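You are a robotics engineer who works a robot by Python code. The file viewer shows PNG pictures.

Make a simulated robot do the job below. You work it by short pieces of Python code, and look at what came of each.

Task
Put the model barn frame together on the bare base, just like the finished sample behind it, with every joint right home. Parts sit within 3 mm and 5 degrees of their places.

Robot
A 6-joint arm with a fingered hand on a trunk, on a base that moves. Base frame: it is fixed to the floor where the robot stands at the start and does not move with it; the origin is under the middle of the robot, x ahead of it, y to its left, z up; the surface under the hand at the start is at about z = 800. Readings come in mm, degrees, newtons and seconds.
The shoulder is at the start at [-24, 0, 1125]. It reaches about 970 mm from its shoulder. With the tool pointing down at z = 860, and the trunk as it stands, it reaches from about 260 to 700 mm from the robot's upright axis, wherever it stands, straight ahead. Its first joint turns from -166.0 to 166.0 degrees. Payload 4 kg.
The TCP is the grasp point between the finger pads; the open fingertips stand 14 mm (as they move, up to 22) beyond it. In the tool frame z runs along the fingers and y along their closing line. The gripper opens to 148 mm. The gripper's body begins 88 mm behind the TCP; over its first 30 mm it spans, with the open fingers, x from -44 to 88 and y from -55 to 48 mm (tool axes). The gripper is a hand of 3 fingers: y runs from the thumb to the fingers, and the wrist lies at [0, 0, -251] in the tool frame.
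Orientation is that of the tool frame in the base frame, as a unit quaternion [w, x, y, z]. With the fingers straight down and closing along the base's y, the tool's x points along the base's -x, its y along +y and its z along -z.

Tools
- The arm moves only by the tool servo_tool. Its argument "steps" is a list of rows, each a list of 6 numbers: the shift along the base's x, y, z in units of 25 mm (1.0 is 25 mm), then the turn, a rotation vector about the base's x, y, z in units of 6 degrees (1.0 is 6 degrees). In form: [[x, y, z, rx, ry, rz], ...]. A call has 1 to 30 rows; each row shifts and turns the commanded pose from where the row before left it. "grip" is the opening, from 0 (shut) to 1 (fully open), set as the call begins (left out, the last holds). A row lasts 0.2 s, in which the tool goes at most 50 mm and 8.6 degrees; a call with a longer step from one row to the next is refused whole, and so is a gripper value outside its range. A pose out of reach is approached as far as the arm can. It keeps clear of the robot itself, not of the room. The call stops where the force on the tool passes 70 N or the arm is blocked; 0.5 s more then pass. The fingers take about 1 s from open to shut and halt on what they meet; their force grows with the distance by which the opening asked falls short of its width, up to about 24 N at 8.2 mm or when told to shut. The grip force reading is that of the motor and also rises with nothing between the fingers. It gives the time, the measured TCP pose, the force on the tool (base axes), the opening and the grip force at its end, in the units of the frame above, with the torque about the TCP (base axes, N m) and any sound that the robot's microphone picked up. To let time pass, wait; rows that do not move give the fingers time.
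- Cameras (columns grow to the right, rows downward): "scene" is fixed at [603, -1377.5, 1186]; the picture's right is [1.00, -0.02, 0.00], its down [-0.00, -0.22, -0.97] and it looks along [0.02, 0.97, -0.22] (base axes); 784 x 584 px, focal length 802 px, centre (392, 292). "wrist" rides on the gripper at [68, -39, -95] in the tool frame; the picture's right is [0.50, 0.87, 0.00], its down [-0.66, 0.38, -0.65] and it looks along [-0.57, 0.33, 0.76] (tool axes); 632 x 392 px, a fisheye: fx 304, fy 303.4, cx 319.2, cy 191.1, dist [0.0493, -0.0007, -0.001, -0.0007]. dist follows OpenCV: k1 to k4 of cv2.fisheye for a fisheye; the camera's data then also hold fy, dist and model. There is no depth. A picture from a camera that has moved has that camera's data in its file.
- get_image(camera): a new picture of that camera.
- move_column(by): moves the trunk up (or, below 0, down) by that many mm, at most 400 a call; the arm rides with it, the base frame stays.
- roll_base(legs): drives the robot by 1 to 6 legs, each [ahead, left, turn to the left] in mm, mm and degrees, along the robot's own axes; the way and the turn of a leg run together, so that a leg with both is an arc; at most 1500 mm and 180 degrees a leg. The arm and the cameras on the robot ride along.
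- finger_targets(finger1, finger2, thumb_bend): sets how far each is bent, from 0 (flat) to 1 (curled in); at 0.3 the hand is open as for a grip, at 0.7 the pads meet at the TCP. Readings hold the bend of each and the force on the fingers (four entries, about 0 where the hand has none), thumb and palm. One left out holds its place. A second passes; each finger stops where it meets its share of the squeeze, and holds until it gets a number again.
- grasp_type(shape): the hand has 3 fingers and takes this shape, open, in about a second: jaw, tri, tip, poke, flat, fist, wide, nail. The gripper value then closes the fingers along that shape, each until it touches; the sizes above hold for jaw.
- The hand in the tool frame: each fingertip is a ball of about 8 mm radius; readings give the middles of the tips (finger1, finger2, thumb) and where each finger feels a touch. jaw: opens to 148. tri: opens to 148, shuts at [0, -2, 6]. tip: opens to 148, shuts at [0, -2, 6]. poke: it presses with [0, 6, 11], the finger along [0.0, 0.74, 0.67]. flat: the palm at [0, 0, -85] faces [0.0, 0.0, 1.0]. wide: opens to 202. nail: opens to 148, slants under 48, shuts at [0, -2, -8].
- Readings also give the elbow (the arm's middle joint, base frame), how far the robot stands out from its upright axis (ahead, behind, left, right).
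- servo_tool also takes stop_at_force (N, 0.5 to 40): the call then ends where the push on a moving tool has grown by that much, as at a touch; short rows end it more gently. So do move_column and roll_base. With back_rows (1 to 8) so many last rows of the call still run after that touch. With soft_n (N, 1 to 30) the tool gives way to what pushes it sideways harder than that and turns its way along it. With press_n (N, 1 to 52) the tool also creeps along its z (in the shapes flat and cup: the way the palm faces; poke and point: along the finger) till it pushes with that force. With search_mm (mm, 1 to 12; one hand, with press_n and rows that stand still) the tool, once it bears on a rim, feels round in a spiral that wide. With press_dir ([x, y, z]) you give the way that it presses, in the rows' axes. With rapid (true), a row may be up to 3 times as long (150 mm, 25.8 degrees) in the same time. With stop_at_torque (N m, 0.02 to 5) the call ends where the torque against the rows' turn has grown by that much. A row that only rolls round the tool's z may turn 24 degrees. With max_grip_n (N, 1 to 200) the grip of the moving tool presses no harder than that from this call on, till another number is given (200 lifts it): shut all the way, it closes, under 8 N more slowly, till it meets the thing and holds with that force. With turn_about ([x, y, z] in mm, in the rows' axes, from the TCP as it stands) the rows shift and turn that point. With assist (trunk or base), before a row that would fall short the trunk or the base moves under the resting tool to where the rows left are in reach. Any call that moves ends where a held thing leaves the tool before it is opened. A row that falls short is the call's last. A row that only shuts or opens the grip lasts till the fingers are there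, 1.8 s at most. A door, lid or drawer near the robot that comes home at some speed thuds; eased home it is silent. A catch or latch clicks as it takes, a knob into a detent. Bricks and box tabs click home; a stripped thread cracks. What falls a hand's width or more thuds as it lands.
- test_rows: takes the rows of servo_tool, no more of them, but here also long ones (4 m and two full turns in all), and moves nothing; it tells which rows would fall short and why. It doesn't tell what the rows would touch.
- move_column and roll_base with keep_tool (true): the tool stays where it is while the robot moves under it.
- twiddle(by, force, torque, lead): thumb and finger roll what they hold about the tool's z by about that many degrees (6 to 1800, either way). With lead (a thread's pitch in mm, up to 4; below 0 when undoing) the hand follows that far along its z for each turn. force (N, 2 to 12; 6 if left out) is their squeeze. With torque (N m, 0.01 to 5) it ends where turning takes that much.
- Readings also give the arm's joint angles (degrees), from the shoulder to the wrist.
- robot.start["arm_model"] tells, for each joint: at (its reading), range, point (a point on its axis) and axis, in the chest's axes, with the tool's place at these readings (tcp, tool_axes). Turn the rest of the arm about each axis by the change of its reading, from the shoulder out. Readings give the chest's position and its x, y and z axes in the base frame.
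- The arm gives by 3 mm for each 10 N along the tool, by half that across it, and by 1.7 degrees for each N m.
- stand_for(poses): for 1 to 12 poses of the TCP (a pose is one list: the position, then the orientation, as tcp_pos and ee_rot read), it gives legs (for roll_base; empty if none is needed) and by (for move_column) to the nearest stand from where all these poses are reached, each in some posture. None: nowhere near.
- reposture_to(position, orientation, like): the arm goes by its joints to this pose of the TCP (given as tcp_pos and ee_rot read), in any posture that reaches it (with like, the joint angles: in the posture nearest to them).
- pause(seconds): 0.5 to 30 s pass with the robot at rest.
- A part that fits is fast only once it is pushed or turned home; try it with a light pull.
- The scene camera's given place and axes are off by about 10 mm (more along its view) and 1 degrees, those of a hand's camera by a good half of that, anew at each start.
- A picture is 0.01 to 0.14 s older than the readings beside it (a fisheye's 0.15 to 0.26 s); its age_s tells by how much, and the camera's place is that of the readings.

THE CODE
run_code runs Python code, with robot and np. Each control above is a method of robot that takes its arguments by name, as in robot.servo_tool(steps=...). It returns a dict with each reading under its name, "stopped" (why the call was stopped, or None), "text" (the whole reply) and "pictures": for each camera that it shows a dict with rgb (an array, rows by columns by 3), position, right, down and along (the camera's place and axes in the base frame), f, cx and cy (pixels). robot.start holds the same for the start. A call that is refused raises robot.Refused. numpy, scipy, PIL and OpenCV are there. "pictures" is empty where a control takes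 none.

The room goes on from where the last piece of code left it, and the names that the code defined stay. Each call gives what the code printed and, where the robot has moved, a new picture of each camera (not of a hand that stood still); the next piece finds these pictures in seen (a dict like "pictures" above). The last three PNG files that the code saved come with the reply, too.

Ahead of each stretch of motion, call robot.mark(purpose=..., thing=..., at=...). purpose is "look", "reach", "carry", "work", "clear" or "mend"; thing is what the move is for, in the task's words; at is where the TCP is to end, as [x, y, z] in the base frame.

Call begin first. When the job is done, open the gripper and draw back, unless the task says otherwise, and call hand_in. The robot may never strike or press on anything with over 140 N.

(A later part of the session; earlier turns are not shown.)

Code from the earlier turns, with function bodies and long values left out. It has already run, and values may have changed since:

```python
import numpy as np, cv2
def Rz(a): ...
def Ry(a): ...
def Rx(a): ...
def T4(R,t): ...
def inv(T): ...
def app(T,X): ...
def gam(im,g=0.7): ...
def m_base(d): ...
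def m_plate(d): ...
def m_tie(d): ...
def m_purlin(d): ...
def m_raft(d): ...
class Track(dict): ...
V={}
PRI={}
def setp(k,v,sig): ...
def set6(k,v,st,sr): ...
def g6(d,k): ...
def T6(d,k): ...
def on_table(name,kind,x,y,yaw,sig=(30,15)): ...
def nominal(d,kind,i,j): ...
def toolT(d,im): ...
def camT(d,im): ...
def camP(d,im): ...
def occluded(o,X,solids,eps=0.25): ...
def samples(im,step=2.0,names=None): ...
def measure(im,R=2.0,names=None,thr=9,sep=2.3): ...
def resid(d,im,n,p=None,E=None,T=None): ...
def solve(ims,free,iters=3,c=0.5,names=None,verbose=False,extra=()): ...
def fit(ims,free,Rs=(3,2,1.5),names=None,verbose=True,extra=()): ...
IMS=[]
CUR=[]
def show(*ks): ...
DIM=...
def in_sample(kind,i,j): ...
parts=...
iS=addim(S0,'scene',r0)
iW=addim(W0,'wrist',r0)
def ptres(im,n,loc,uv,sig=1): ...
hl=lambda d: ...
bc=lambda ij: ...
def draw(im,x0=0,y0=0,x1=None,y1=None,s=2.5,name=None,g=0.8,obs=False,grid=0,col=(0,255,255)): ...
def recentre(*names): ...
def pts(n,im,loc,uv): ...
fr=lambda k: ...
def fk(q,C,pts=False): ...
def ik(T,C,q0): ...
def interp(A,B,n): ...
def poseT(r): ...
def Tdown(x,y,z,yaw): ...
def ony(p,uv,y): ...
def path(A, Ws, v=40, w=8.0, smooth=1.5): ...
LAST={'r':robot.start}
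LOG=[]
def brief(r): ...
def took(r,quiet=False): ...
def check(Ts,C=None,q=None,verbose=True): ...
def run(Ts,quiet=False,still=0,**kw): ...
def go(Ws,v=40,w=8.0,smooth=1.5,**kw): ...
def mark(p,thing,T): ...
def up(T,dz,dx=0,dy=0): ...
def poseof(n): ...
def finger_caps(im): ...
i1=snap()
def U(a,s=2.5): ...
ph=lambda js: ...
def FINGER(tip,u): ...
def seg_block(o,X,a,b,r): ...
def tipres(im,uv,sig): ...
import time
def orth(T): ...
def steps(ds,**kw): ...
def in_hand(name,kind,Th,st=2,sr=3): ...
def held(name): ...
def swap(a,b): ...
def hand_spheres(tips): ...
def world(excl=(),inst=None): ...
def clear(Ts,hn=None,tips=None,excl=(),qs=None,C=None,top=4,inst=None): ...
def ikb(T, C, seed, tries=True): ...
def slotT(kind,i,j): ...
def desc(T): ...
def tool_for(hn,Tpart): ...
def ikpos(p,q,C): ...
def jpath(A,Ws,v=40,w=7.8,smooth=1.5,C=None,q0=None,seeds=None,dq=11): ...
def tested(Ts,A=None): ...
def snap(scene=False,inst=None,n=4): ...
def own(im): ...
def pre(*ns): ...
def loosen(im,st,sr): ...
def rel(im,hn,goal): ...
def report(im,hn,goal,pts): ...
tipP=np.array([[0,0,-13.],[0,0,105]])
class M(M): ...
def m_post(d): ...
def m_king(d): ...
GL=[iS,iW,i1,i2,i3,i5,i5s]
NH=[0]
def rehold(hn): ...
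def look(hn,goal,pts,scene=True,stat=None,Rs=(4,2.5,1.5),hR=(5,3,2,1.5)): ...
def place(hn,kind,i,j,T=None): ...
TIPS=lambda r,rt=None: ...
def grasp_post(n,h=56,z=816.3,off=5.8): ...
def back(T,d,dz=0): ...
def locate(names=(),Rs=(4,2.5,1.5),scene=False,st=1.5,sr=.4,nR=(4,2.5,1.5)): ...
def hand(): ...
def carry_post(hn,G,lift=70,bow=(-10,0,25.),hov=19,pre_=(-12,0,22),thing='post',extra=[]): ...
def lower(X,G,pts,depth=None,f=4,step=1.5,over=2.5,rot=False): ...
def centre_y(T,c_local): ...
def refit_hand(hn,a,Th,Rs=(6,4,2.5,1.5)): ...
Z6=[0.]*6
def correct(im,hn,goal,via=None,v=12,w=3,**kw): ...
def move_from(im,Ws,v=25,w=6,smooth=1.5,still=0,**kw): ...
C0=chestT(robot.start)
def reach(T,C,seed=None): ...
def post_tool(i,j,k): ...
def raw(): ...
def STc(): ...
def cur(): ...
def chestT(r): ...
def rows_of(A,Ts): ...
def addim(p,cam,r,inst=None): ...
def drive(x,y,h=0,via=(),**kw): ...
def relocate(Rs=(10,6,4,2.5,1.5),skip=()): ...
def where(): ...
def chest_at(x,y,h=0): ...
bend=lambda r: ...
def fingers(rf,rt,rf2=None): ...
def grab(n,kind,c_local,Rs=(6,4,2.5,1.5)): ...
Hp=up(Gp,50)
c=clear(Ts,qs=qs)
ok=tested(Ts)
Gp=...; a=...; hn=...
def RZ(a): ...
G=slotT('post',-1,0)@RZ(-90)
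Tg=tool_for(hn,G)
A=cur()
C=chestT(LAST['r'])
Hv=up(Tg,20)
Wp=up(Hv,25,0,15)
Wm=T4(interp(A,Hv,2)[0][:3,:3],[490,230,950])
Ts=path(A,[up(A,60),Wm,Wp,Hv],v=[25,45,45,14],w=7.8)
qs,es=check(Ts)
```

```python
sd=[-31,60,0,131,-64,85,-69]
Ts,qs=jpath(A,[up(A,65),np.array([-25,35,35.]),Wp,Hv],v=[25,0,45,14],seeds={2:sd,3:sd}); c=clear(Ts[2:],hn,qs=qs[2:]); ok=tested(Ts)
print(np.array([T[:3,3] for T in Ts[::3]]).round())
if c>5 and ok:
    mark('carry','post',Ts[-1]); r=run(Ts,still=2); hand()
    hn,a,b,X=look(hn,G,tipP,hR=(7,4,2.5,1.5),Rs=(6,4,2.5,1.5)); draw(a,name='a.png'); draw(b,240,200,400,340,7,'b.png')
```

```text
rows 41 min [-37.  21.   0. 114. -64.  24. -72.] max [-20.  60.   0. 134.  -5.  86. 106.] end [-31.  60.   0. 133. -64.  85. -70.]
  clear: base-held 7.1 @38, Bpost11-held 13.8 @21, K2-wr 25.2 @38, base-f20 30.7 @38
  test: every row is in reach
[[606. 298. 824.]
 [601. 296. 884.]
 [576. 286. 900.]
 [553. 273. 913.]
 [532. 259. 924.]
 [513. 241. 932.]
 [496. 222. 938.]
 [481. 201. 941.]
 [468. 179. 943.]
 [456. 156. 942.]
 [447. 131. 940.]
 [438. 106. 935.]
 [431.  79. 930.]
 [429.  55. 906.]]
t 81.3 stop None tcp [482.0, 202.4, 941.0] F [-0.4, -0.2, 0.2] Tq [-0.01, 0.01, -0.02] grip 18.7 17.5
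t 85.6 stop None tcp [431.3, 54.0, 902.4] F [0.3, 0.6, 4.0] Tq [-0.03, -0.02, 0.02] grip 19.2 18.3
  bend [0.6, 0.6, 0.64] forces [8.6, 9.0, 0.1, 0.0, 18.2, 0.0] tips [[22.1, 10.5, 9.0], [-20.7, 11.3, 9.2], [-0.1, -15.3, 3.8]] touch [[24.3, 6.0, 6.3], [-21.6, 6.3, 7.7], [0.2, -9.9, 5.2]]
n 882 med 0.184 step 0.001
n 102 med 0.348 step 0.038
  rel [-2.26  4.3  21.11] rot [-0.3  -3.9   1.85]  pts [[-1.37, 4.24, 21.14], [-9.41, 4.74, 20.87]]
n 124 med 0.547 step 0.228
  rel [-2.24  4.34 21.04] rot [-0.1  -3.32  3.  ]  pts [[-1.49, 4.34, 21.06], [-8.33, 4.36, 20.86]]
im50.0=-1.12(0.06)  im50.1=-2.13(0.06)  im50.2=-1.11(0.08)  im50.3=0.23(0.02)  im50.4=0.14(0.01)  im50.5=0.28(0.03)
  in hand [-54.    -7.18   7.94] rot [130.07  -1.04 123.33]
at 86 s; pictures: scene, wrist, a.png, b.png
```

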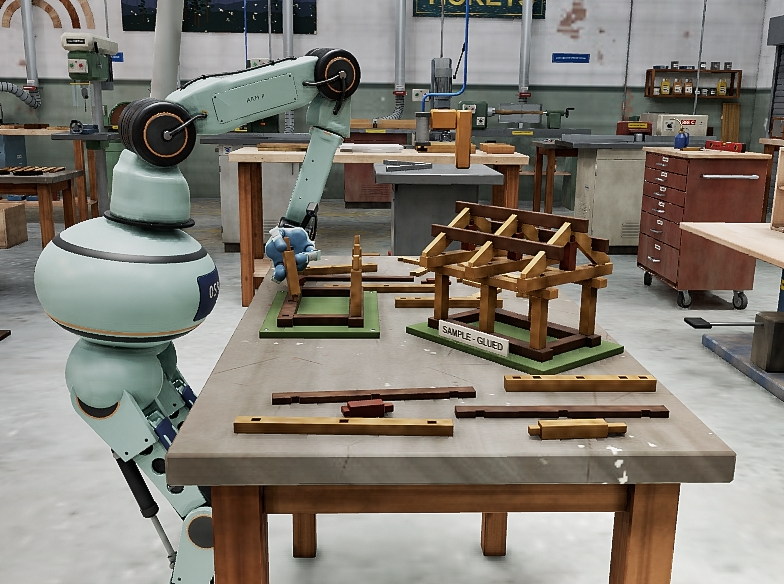

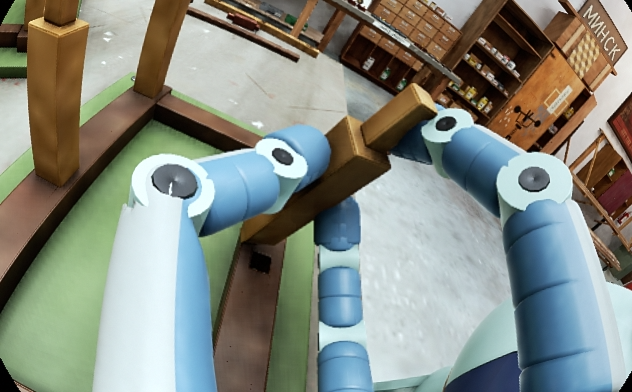

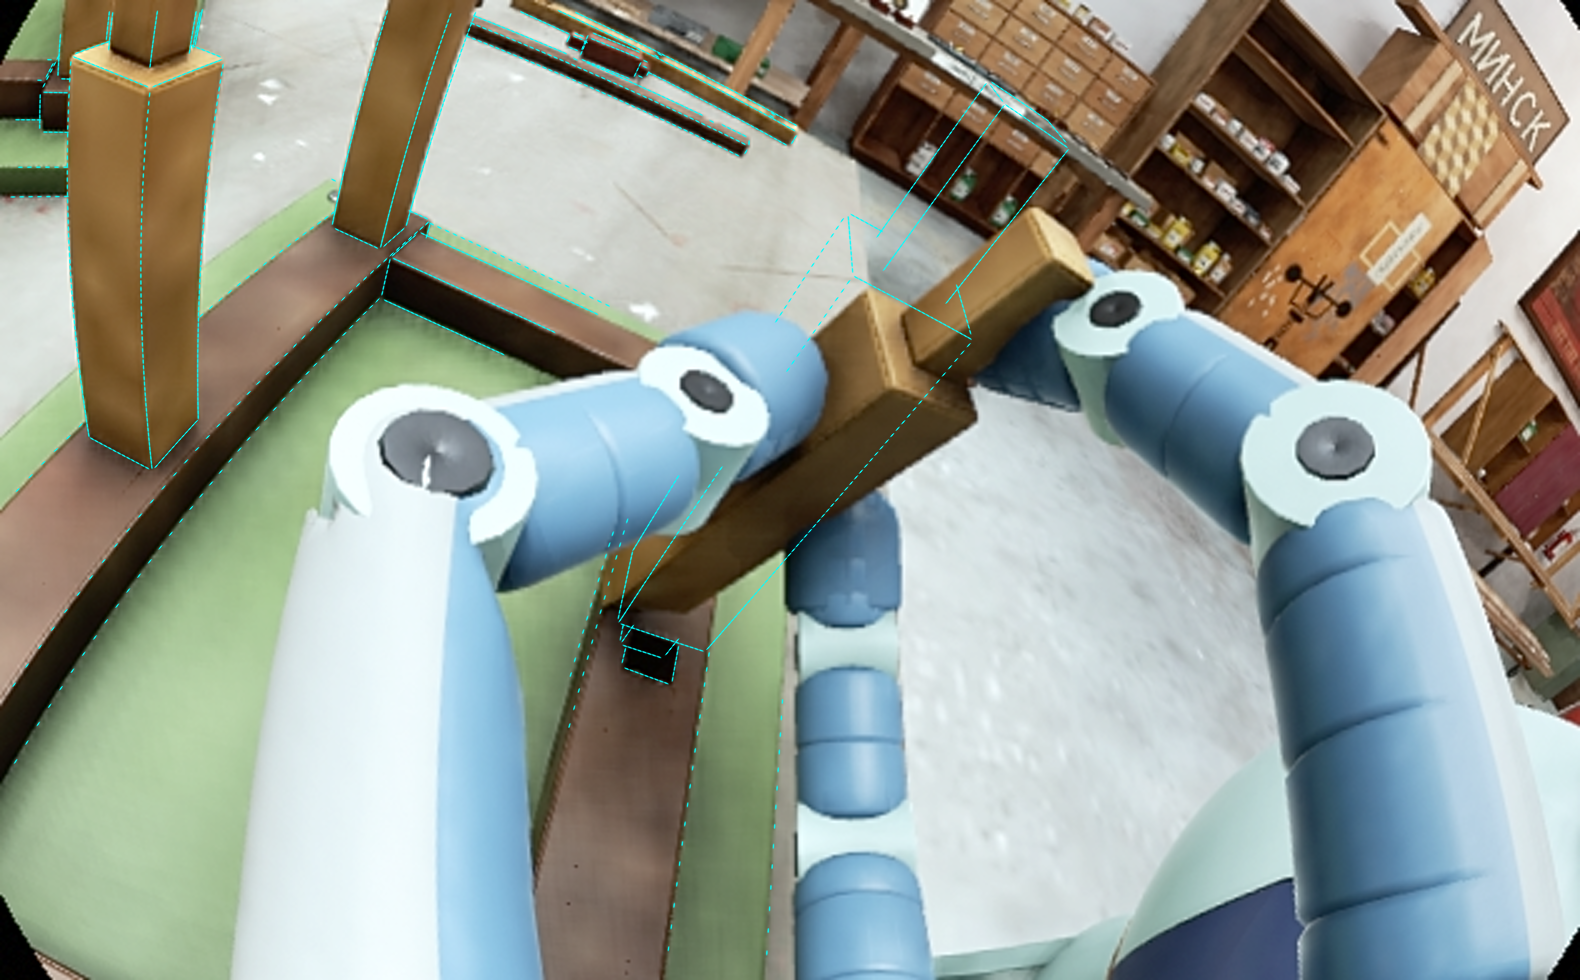

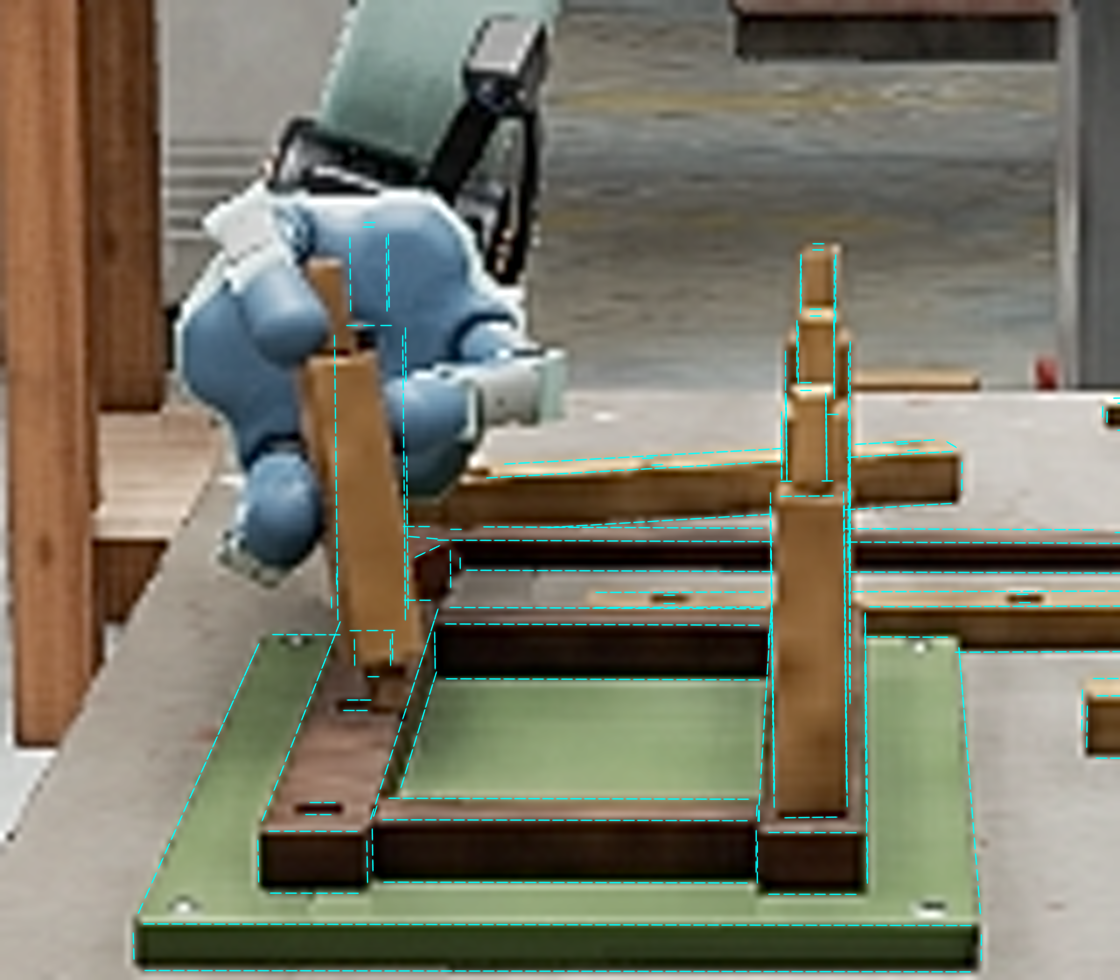

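```python
for L in LOG[-3:]: print(L['time_s'],L['bend'],L['finger forces'],L['fingertips'],L.get('touch'))
for i in range(6): PRI[f'{hn}.{i}']=(0,20)
exh=[pts(hn,a,lambda d:[[9,9,80],[-9,9,80],[-9,-9,80],[-9,9,0],[-9,-9,0],[5,5,105]],U([[870,290],[895,390],[975,420],[602,603],[683,612],[1030,208]])),
 pts(hn,b,lambda d:[[0,0,105],[0,0,-13]],[[285.6,236.9],[294.8,300.6]])]
solve([],pre(hn),iters=8,extra=exh); print([f(V).round(1) for f in exh])
hn2=rehold(hn); a['inst']=list(CUR); b['inst']=list(CUR); a['obs'].pop(hn,0); b['obs'].pop(hn,0); hn=hn2
fit([a,b],pre(hn),Rs=(3,2,1.5),names=[hn]); X=report(a,hn,G,tipP); print(held(hn))
draw(a,200,20,470,320,4,'a.png'); draw(b,260,220,330,320,11,'b.png')
Tg=tool_for(hn,G); print(Tg); clear([Tg]); print(reach(Tg,chestT(LAST['r'])))
```

```text
76.5 [0.69, 0.69, 0.64] [5.7, 6.4, 0.0, 0.0, 11.5, 0.0] [[9.4, 7.0, 5.2], [-7.9, 7.1, 4.8], [0.9, -21.0, 7.4]] [[9.3, 2.1, 5.5], [-8.8, 2.2, 8.9], [0.0, -15.4, 7.6]]
81.3 [0.6, 0.6, 0.64] [8.5, 9.3, 0.1, 0.0, 17.5, 0.0] [[22.1, 10.5, 9.0], [-20.7, 11.3, 9.2], [-0.1, -15.3, 3.8]] [[22.7, 6.2, 5.6], [-20.9, 5.1, 6.9], [-0.4, -10.7, 5.0]]
85.6 [0.6, 0.6, 0.64] [8.6, 9.0, 0.1, 0.0, 18.2, 0.0] [[22.1, 10.5, 9.0], [-20.7, 11.3, 9.2], [-0.1, -15.3, 3.8]] [[24.3, 6.0, 6.3], [-21.6, 6.3, 7.7], [0.2, -9.9, 5.2]]
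[array([-1.5, -1.5,  0. , -0.3,  1.6,  1.6,  1.1, -0.1, -0.7,  0.1, -0.2, -0. ]), array([-1.7,  1.1,  1.6,  1.3])]
n 300 med 0.21 step 0.02
  rel [ 9.46  8.33 13.72] rot [  7.73 -12.04  20.68]  pts [[11.79, 10.51, 14.12], [-9.39, -9.31, 10.5]]
[[  0.22   0.08   0.97 -61.42]
 [ -0.29  -0.95   0.14 -10.43]
 [  0.93  -0.31  -0.18  19.81]
 [  0.     0.     0.     1.  ]]
[[  0.09  -0.95  -0.28 436.65]
 [ -0.22   0.26  -0.94  52.87]
 [  0.97   0.14  -0.18 891.64]
 [  0.     0.     0.     1.  ]]
  clear: base-f20 21.6 @0, Bpost11-palm 29.6 @0, Bpost10-th0 47.5 @0, table-f20 49.6 @0
[[-22, 52, 0, 124, -52, 80, -94], [-22, 52, 0, 124, 128, -80, 86]]
at 86 s; pictures: a.png, b.png
```

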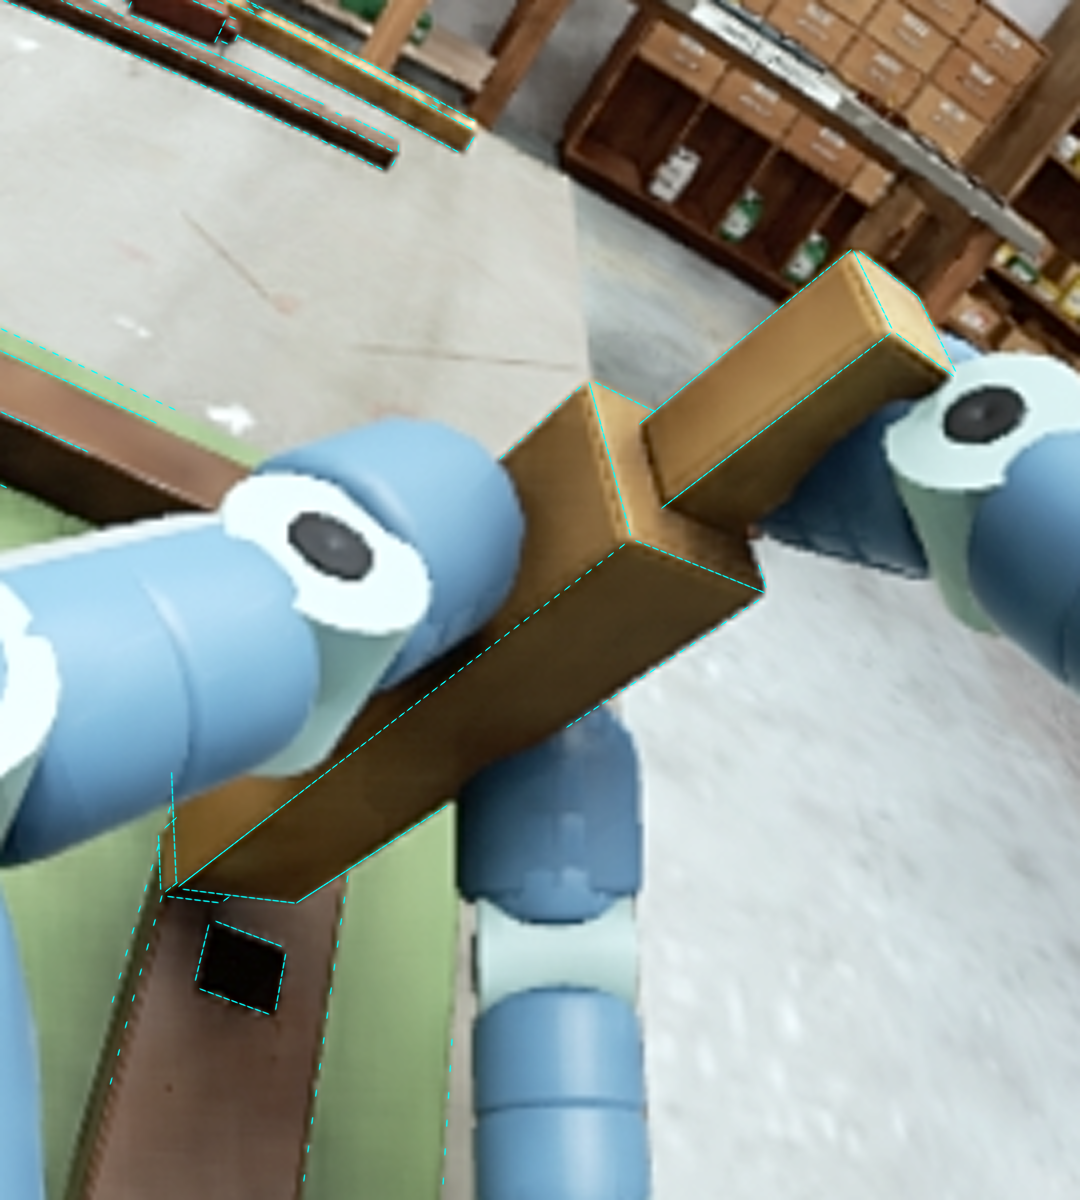

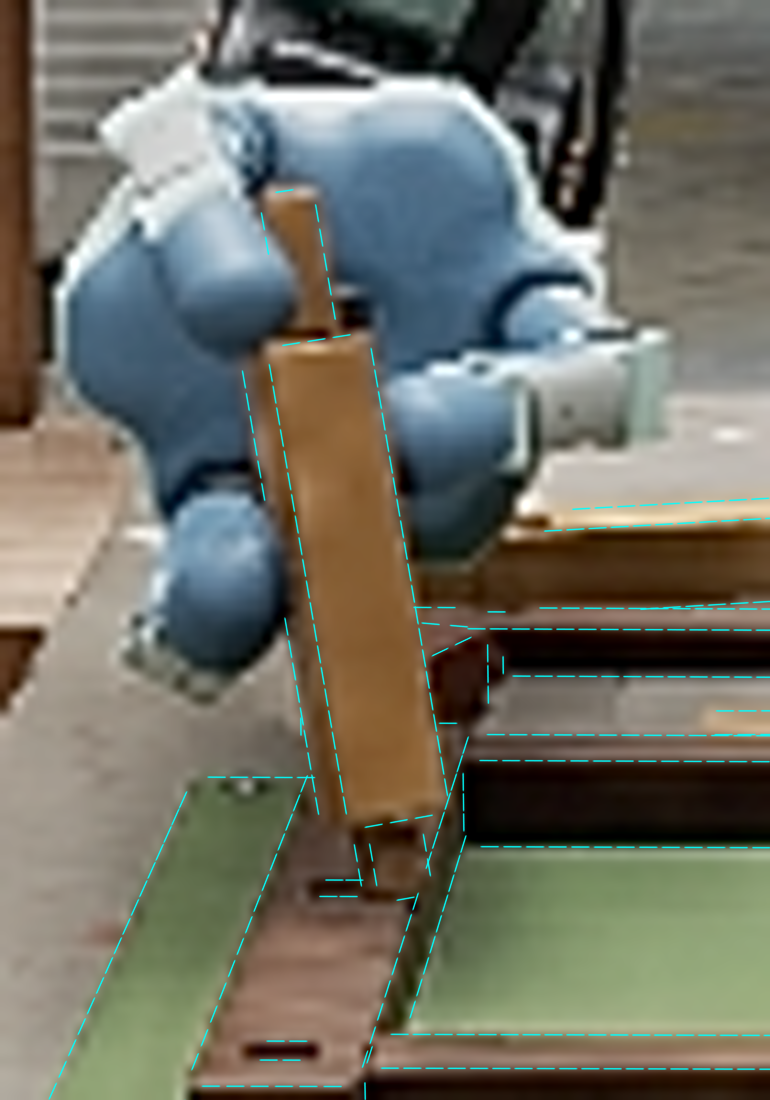

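```python
Tt=toolT(V,a); Hv=up(Tg,21)
Ts=path(Tt,[up(Tt,8),up(Hv,6),Hv],v=[8,12,8],w=5,smooth=1.2); qs,_=check(Ts); clear(Ts[1:],hn,qs=qs[1:])
mark('mend','post',Hv)
r=took(robot.servo_tool(steps=rows_of(Tt,Ts)+[Z6]*2)); hand()
hn,a,b,X=look(hn,G,tipP,hR=(7,4,2.5,1.5),Rs=(6,4,2.5,1.5)); draw(a,200,20,470,320,4,'a.png'); draw(b,260,220,330,320,11,'b.png');
```

```text
rows 8 err 0.0 min [-32.  48.   0. 126. -64.  81. -96.] max [-22.  60.   0. 133. -52.  85. -70.] end [-22.  49.   0. 126. -52.  81. -95.] dq 5.0
  clear: base-held 7.9 @0, base-f20 32.4 @0, Bpost11-palm 33.6 @6, table-held 35.9 @0
t 87.7 stop None tcp [437.4, 53.3, 913.4] F [-0.3, -0.2, -0.6] Tq [0.01, -0.02, 0.0] grip 18.9 17.4
  bend [0.6, 0.6, 0.64] forces [8.3, 9.4, 0.1, 0.0, 17.7, 0.1] tips [[22.1, 10.5, 9.0], [-21.7, 11.2, 8.9], [-0.1, -15.3, 3.8]] touch [[24.4, 6.1, 6.1], [-21.5, 6.3, 6.7], [0.1, -10.1, 5.1]]
n 682 med 0.196 step 0.001
n 251 med 0.138 step 0.0
  rel [ 0.48  0.45 20.32] rot [-0.23 -0.19 -0.47]  pts [[0.53, 0.39, 20.32], [0.13, 0.87, 20.32]]
n 276 med 0.159 step 0.015
  rel [ 0.43  0.52 20.42] rot [-0.32 -0.29 -0.24]  pts [[0.5, 0.44, 20.42], [-0.09, 1.1, 20.41]]
im52.0=-1.16(0.07)  im52.1=-1.90(0.10)  im52.2=-0.54(0.08)  im52.3=0.18(0.03)  im52.4=0.10(0.02)  im52.5=0.03(0.04)
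  in hand [-61.7   -9.89  20.4 ] rot [-126.99   11.41 -102.16]
at 88 s; pictures: scene, wrist, a.png, b.png
```

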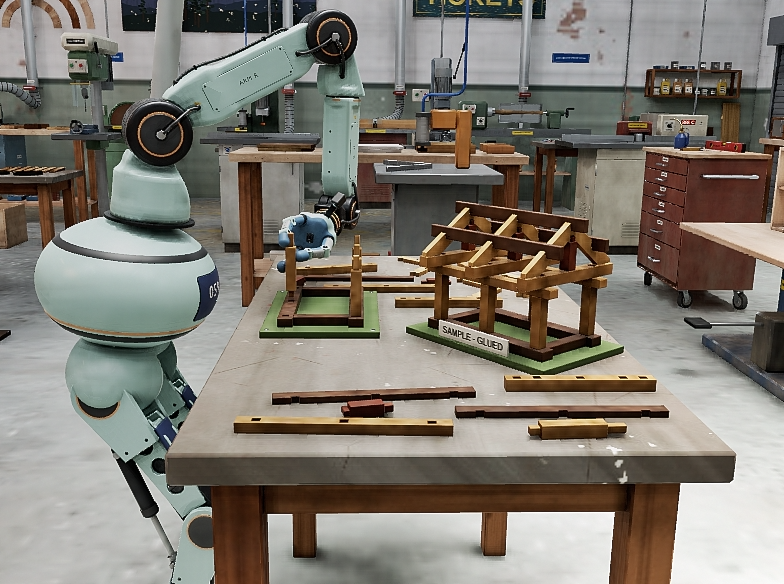

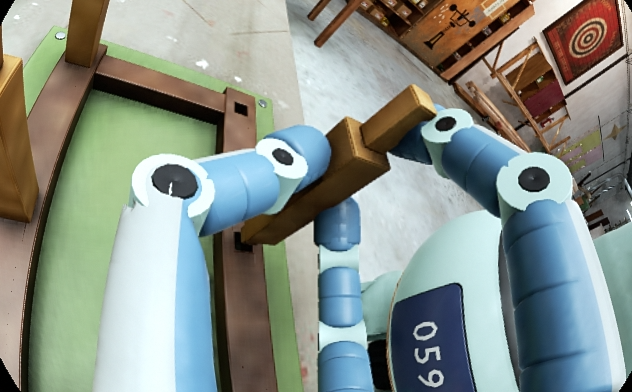

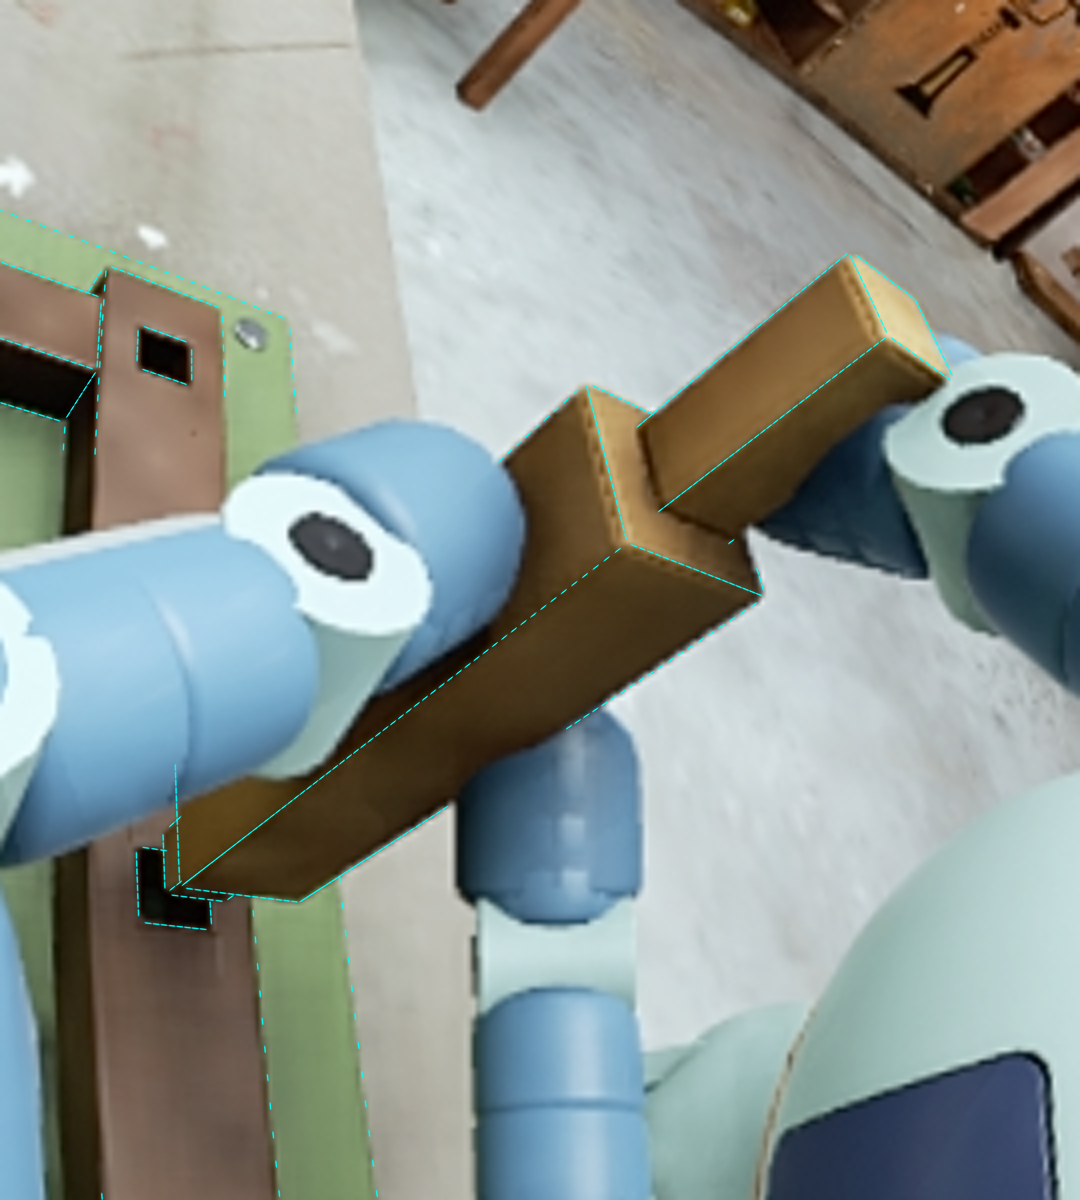

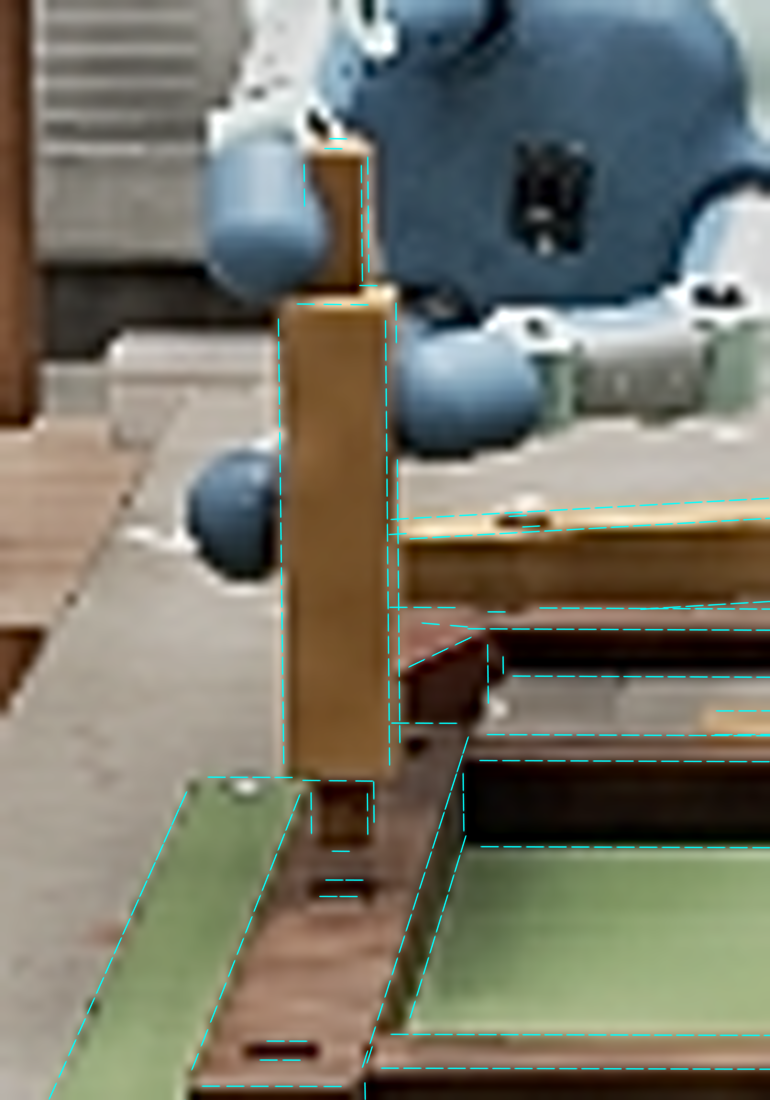

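```python
def lower(X,G,pts,f=4,step=1.6,over=2.8,gain=1.0,free=0):
    E=app(X,pts)-pts; e=E.mean(0) if abs(pts[0,2]-pts[-1,2])<1 else E[0]
    d=-gain*(STc()[:3,:3].T@G[:3,:3]@np.r_[e[:2],0]); rows=[[d[0],d[1],-max(.3,free)]]; n=int(np.ceil((e[2]-free+over)/step))
    return steps(rows+[[0,0,-step]]*n,stop_at_force=f)
mark('work','post',tool_for(hn,G)); r=lower(X,G,tipP,free=4)
hn,a,b,X=look(hn,G,tipP); hand()
```

```text
t 90.9 stop stopped in row 13: the force on the tool changed by as much as was asked; the commanded pose now lies on the row's line, as far along as the tool got tcp [437.8, 52.3, 892.2] F [1.2, -0.7, 2.1] Tq [-0.03, -0.02, 0.0] grip 19.4 18.4
n 572 med 0.219 step 0.02
n 244 med 0.155 step 0.0
  rel [ 0.24  0.29 -0.02] rot [-0.12 -0.09 -0.07]  pts [[0.26, 0.26, -0.02], [0.07, 0.51, -0.02]]
n 266 med 0.147 step 0.004
  rel [ 0.25  0.28 -0.06] rot [-0.07 -0.04 -0.15]  pts [[0.25, 0.26, -0.06], [0.18, 0.41, -0.06]]
im54.0=-0.28(0.11)  im54.1=-1.74(0.11)  im54.2=-1.19(0.10)  im54.3=0.16(0.03)  im54.4=0.20(0.05)  im54.5=0.02(0.05)
  in hand [-61.64  -9.9   20.06] rot [-126.46   11.27 -102.41]
  bend [0.6, 0.6, 0.64] forces [8.3, 9.3, 0.1, 0.1, 17.7, 0.0] tips [[23.3, 11.1, 8.9], [-22.6, 12.5, 8.3], [-0.1, -15.3, 3.8]] touch [[23.9, 5.8, 5.8], [-21.1, 7.3, 6.3], [0.2, -9.8, 5.6]]
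at 91 s; pictures: scene, wrist
```

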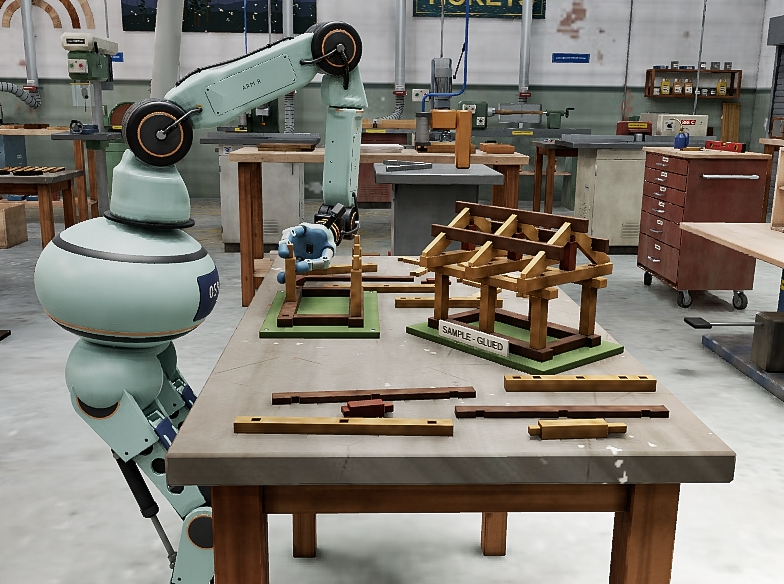

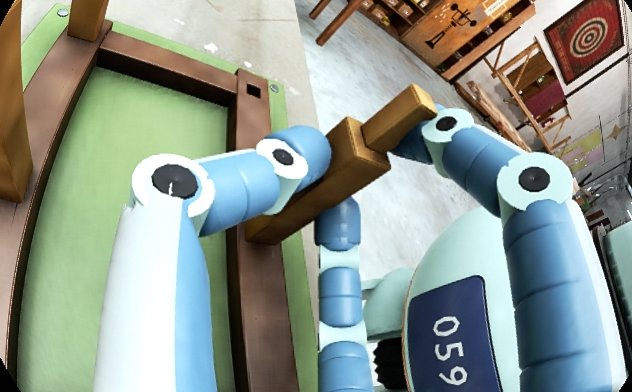

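```python
A=cur(); mark('clear','post',up(A,45,0,55))
r=fingers(40,27); n=place(hn,'post',-1,0); a=locate([n]); A=toolT(V,a)
Gp=grasp_post('P6',h=52,z=817.5,off=-1.0); Hp=up(Gp,50); print(reach(Hp,chestT(LAST['r'])))
sd=[-25,60,0,50,-3,58,-168]
Ts,qs=jpath(cur(),[up(cur(),2,2,24),up(cur(),45,0,60),np.array([-40,40,30.]),up(Hp,30),Hp],v=[15,35,0,48,25],seeds={3:sd,4:sd})
c=clear(Ts,qs=qs); c=clear(Ts[2:],qs=qs[2:]); ok=tested(Ts)
if ok and c>5:
    mark('reach','post',Gp); r=run(Ts,still=1); a=locate(['P6'],Rs=(6,4,2.5,1.5),nR=(7,4,2.5,1.5)); GL.append(a); draw(a,name='a.png'); print(r['joint angles'])
```

```text
t 91.9 stop None tcp [437.8, 52.3, 891.9] F [0.0, 0.2, -0.8] Tq [-0.01, 0.04, 0.01] grip 45.2 0.0
  bend [0.52, 0.52, 0.58] forces [0.0, 0.0, 0.0, 0.1, 0.1, 0.0] tips [[36.4, 20.0, 6.5], [-35.3, 20.9, 6.1], [0.6, -27.7, 4.7]] touch None
n 575 med 0.224 step 0.005
im56.0=-0.41(0.11)  im56.1=-1.70(0.10)  im56.2=-1.31(0.10)  im56.3=0.11(0.03)  im56.4=0.20(0.05)  im56.5=0.05(0.05)
n 324 med 0.113 step 0.002
Bpost-10.0=0.26(0.10)  Bpost-10.1=-0.15(0.10)  Bpost-10.2=-0.13(0.10)  Bpost-10.3=0.06(0.12)  Bpost-10.4=-0.08(0.13)  Bpost-10.5=-1.11(0.50)
[[-26, 62, 0, 45, -4, 66, -170]]
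  rows 18 min [ -36.   35.    0.   45.  -51.   66. -170.] max [-23.  62.   0. 124.  -4.  84. -94.] end [ -26.   62.    0.   45.   -4.   66. -170.]
  clear: Bpost-10-f12 3.5 @0, base-f20 16.5 @0, Bpost11-th0 27.6 @4, P6-f22 36.8 @17
  clear: Bpost-10-th2 18.3 @0, Bpost11-th0 27.6 @2, base-f20 31.0 @0, P6-f22 36.8 @15
  test: every row is in reach
t 95.8 stop None tcp [801.7, 445.7, 868.2] F [1.4, -0.5, -0.1] Tq [-0.01, 0.02, 0.01] grip 45.5 0.1
n 612 med 0.176 step 0.001
im57.0=-1.15(0.11)  im57.1=-1.13(0.07)  im57.2=-3.55(0.11)  im57.3=-0.54(0.04)  im57.4=0.25(0.04)  im57.5=-0.09(0.03)
n 283 med 0.269 step 0.015
P6.x=800.07(0.05)  P6.y=455.62(0.06)  P6.a=-73.32(0.07)
[-26.0, 61.8, 0.0, 45.7, -3.5, 65.8, -169.8]
at 96 s; pictures: scene, wrist, a.png
```

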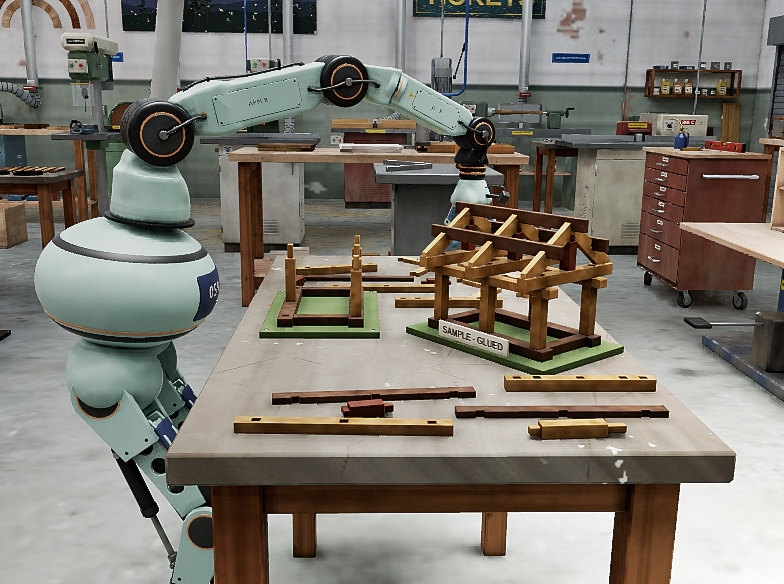

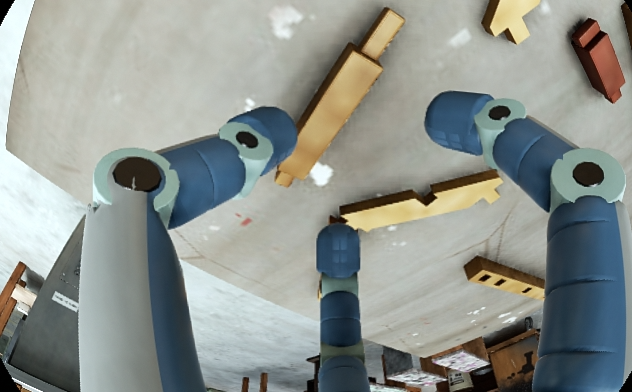

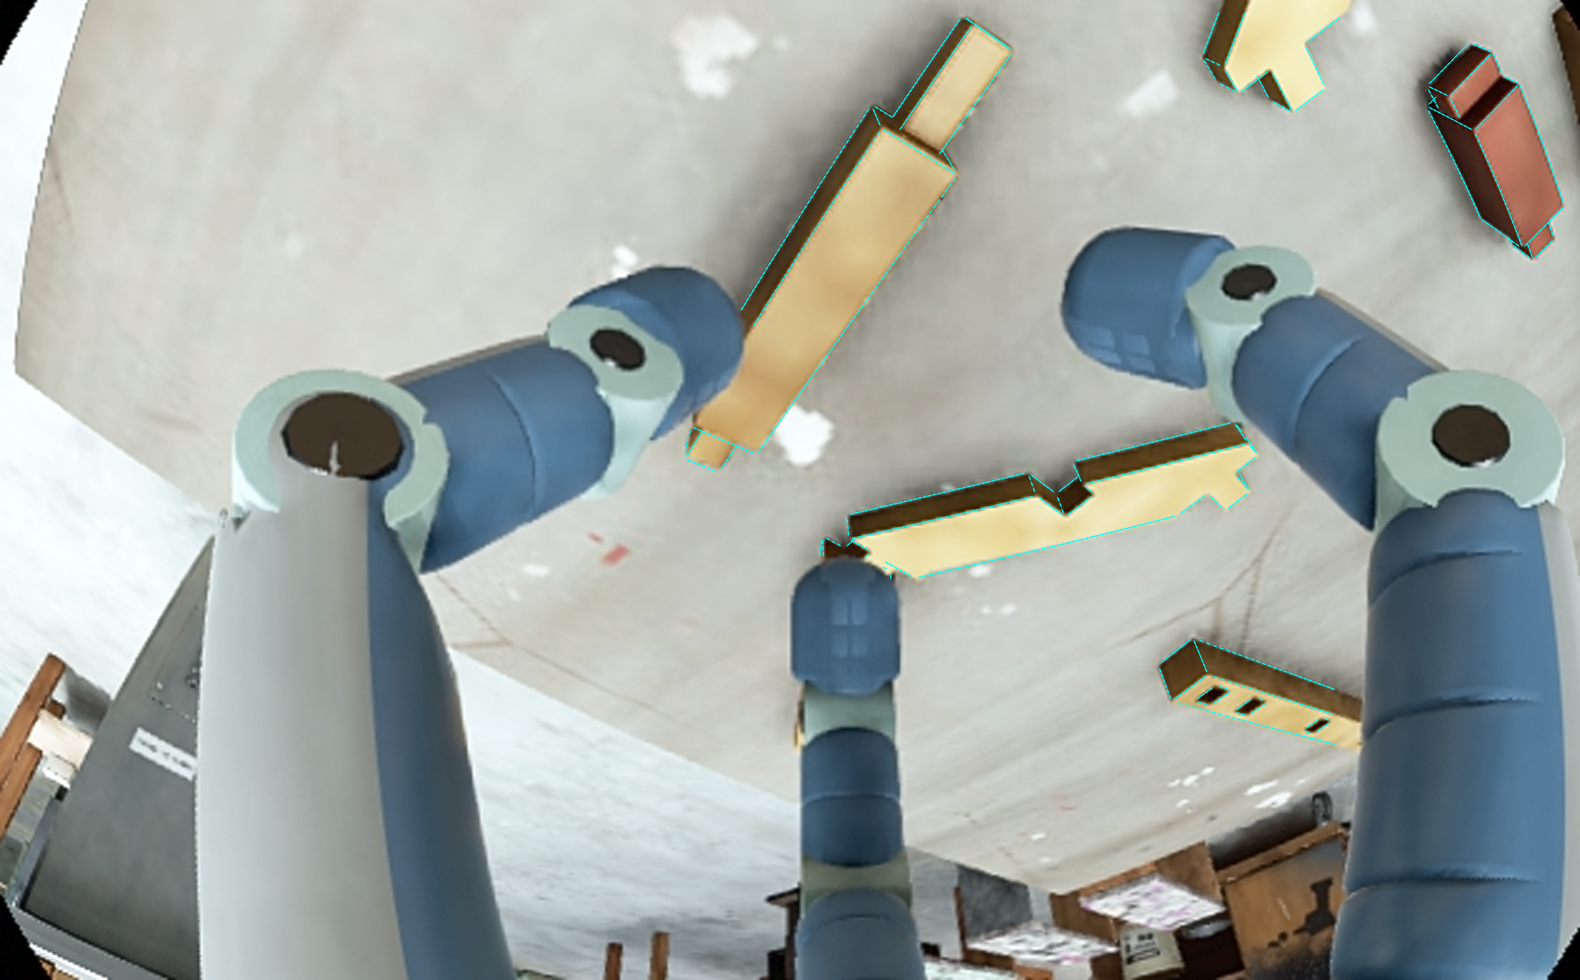

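```python
for im in GL: loosen(im,1.0,.25)
t=time.time(); fit(GL,lambda k:True,Rs=(2,1.5)); print(time.time()-t)
show('sc','wc','base','st1','c_','eb_',*DIM); show(*parts)
for im in GL: print(im['id'],g6(V,'im%d'%im['id']))
```

```text
n 30674 med 0.16 step 0.021
18.207513332366943
tz=799.09(0.48)  sill_h=15.97(0.04)  span=119.99(0.04)  sill_w=26.62(0.06)  sill_l=249.98(0.06)  brd_w=200.48(0.10)  brd_l=300.01(0.07)  brd_t=12.17(0.03)  cs_y=104.97(0.03)  cs_w=20.08(0.06)  cs_d=-0.07(0.05)  bay=105.00(0.03)  hole=11.46(0.06)  hole2=11.21(0.05)  hole3=11.25(0.05)  post_w=17.82(0.03)  ten=9.70(0.03)  post_l=80.28(0.04)  ten_b=12.88(0.04)  ten_t=24.94(0.03)  pl_l=259.91(0.06)  pl_w=19.81(0.12)  pl_h=14.06(0.03)  tie_l=207.94(0.07)  tie_w=20.00(0.13)  tie_h=18.05(0.03)  foot=87.97(0.04)  k_w=18.15(0.06)  k_ten=9.99(0.09)  k_l=43.98(0.06)  k_bt=7.97(0.17)  k_bw=17.93(0.19)  k_b=12.96(0.07)  k_t=7.98(0.10)  u_l=270.08(0.07)  u_nw=10.25(0.13)  u_nd=3.91(0.06)  u_h=19.95(0.08)  u_t=10.12(0.06)  r_t=10.02(0.06)  r_k=0.68(0.00)  r_top=76.47(0.09)  r_bot=49.04(0.10)  r_nw=10.95(0.11)  r_px=55.05(0.04)  r_fw=9.81(0.10)  r_end=101.87(0.07)  r_sw=9.01(0.22)  r_nz=64.05(0.10)  r_pz=29.00(0.08)  r_fl=11.90(0.09)  r_sz=59.11(0.26)  sc.0=4.48(1.83)  sc.1=5.30(0.52)  sc.2=-6.21(0.49)  sc.3=-0.34(0.01)  sc.4=-0.54(0.08)  sc.5=-0.89(0.02)  wc.0=-9.38(0.35)  wc.1=0.30(0.37)  wc.2=14.01(0.53)  wc.3=-0.67(0.07)  wc.4=0.47(0.07)  wc.5=0.20(0.09)  base.x=494.91(0.49)  base.y=47.00(0.37)  base.a=1.75(0.09)  c_base=0.85(0.04)  c_post=0.62(0.05)  c_plate=0.31(0.09)  c_tie=0.69(0.09)  c_king=0.85(0.08)  c_purlin=0.79(0.07)  c_raft=0.22(0.07)  eb_wrist=-0.21(0.01)  eb_scene=-0.16(0.01)  st1.x=-0.94(1.03)  st1.y=0.15(1.22)  st1.z=0.53(0.57)  st1.a=-0.12(0.14)
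P1.x=459.12(0.38)  P1.y=-176.94(0.37)  P1.a=153.81(0.09)  P2.x=522.06(0.40)  P2.y=-264.42(0.37)  P2.a=12.77(0.09)  P3.x=490.17(0.43)  P3.y=-316.60(0.37)  P3.a=2.35(0.10)  P4.x=831.78(0.62)  P4.y=-496.18(0.64)  P4.a=5.27(0.18)  P5.x=591.74(0.79)  P5.y=299.57(0.41)  P5.a=9.38(0.09)  P6.x=799.09(1.00)  P6.y=455.38(0.61)  P6.a=-73.39(0.11)  A1.x=560.07(0.60)  A1.y=-488.90(0.40)  A1.a=-0.61(0.10)  A2.x=609.70(0.71)  A2.y=241.93(0.42)  A2.a=3.50(0.09)  T1.x=877.75(0.46)  T1.y=-335.28(0.70)  T1.a=1.58(0.13)  T2.x=730.15(0.57)  T2.y=120.69(0.52)  T2.a=2.43(0.09)  T3.x=487.94(0.95)  T3.y=421.41(0.39)  T3.a=19.27(0.10)  K1.x=584.87(0.55)  K1.y=-439.56(0.41)  K1.a=194.76(0.18)  K2.x=418.64(0.77)  K2.y=279.33(0.42)  K2.a=71.68(0.30)  K3.x=718.59(0.78)  K3.y=296.26(0.51)  K3.a=10.81(0.14)  U1.x=595.23(0.49)  U1.y=-379.27(0.41)  U1.a=7.05(0.09)  U2.x=832.61(0.55)  U2.y=-430.96(0.64)  U2.a=1.72(0.10)  U3.x=535.78(0.85)  U3.y=347.42(0.39)  U3.a=181.72(0.09)  R1.x=662.37(1.06)  R1.y=494.12(0.48)  R1.a=-81.56(0.12)  R2.x=779.71(0.74)  R2.y=255.38(0.57)  R2.a=-88.11(0.10)  R3.x=884.75(0.81)  R3.y=300.23(0.70)  R3.a=-88.11(0.14)
0 [0. 0. 0. 0. 0. 0.]
1 [ 0.87  0.45  0.99 -0.01  0.06  0.06]
2 [ 0.97 -0.66  0.71 -0.14  0.01 -0.14]
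3 [-0.78 -0.39  0.15  0.2   0.03 -0.55]
5 [ 0.2   0.02 -1.06 -0.03 -0.04  0.08]
7 [ 0.39 -0.1   0.78  0.09 -0.4   0.12]
7 [ 0.39 -0.1   0.78  0.09 -0.4   0.12]
19 [ 0.06  0.3   0.4  -0.11  0.01  0.08]
20 [ 0.45  0.48 -0.07  0.14 -0.05  0.09]
26 [-1.1  -0.21  0.61 -0.07  0.    0.14]
29 [-0.02 -0.81 -2.41 -0.02  0.12 -0.07]
45 [-1.1   0.29  0.41  0.04  0.05  0.14]
47 [-0.35  0.23  0.95  0.11  0.05  0.07]
48 [ 0.29  0.09  1.28  0.03  0.02 -0.04]
57 [-0.19  0.01 -2.81 -0.38  0.06  0.01]
at 96 s; pictures: none, as the robot has not moved
```

```python
for k,v in dict(k_w=18,k_ten=10,k_bt=8,k_bw=18,k_b=13,k_t=8,r_t=10,u_t=10,u_h=20,u_nd=4,tie_w=20,pl_w=20,r_end=102,r_fl=12,r_nz=64,r_pz=29).items(): setp(k,v,.08)
Gp=grasp_post('P6',h=52,z=V['tz']+18.8,off=-1.0); Gp[:3,:3]=Rz(1.0)@Gp[:3,:3]; print(reach(Gp,chestT(LAST['r'])))
r=move_from(a,[up(Gp,12),Gp],v=[28,12]); r=fingers(21,10)
hn,a=grab('P6','post',[0,0,52]); draw(a,200,20,470,320,4,'b.png')
G=slotT('post',-1,1)@RZ(-90); Tg=tool_for(hn,G); A=cur(); Hv=up(Tg,21); Wp=up(Hv,22,5,20)
sd=[-45,60,0,121,-51,88,-80]
Ts,qs=jpath(A,[up(A,60,-10,-5),np.array([-20,30,30.]),Wp,Hv],v=[25,0,45,14],seeds={2:sd,3:sd}); c=clear(Ts[2:],hn,qs=qs[2:]); ok=tested(Ts)
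```

```text
[[-26, 67, 0, 44, -4, 62, -171]]
t 97.1 stop None tcp [804.7, 444.3, 814.8] F [0.4, -0.2, 2.8] Tq [-0.01, 0.05, -0.01] grip 45.3 1.7
t 98.4 stop None tcp [804.2, 444.8, 817.8] F [-0.2, 2.8, 8.8] Tq [0.06, 0.1, -0.02] grip 22.0 13.4
  bend [0.59, 0.57, 0.66] forces [7.8, 9.6, 0.0, 0.1, 8.6, 0.0] tips [[22.5, 17.7, 7.8], [-25.2, 15.6, 8.9], [-0.1, -13.0, 4.1]] touch [[23.0, 11.4, 10.8], [-27.0, 13.1, 12.9], [0.7, -7.2, 4.9]]
n 411 med 0.153 step 0.012
im58.0=-0.67(0.10)  im58.1=-0.34(0.12)  im58.2=2.53(0.11)  im58.3=-0.09(0.05)  im58.4=0.03(0.07)  im58.5=-0.07(0.05)
n 299 med 0.185 step 0.012
P6h23_.0=-1.10(0.13)  P6h23_.1=-0.95(0.07)  P6h23_.2=-0.59(0.13)  P6h23_.3=-0.78(0.15)  P6h23_.4=0.06(0.25)  P6h23_.5=8.79(0.71)
[[  0.     0.01   1.   -51.91]
 [ -0.15  -0.99   0.01   1.73]
 [  0.99  -0.15  -0.     7.48]]
  rows 19 min [ -42.   42.    0.   46.  -44.   62. -171.] max [-26.  65.   0. 116.  -3.  95. -86.] end [-40.  60.   0. 116. -44.  92. -86.]
  clear: base-held 8.1 @16, base-f21 22.7 @16, T3-wr 23.8 @16, table-held 36.3 @16
  test: every row is in reach
at 98 s; pictures: scene, wrist, b.png
```

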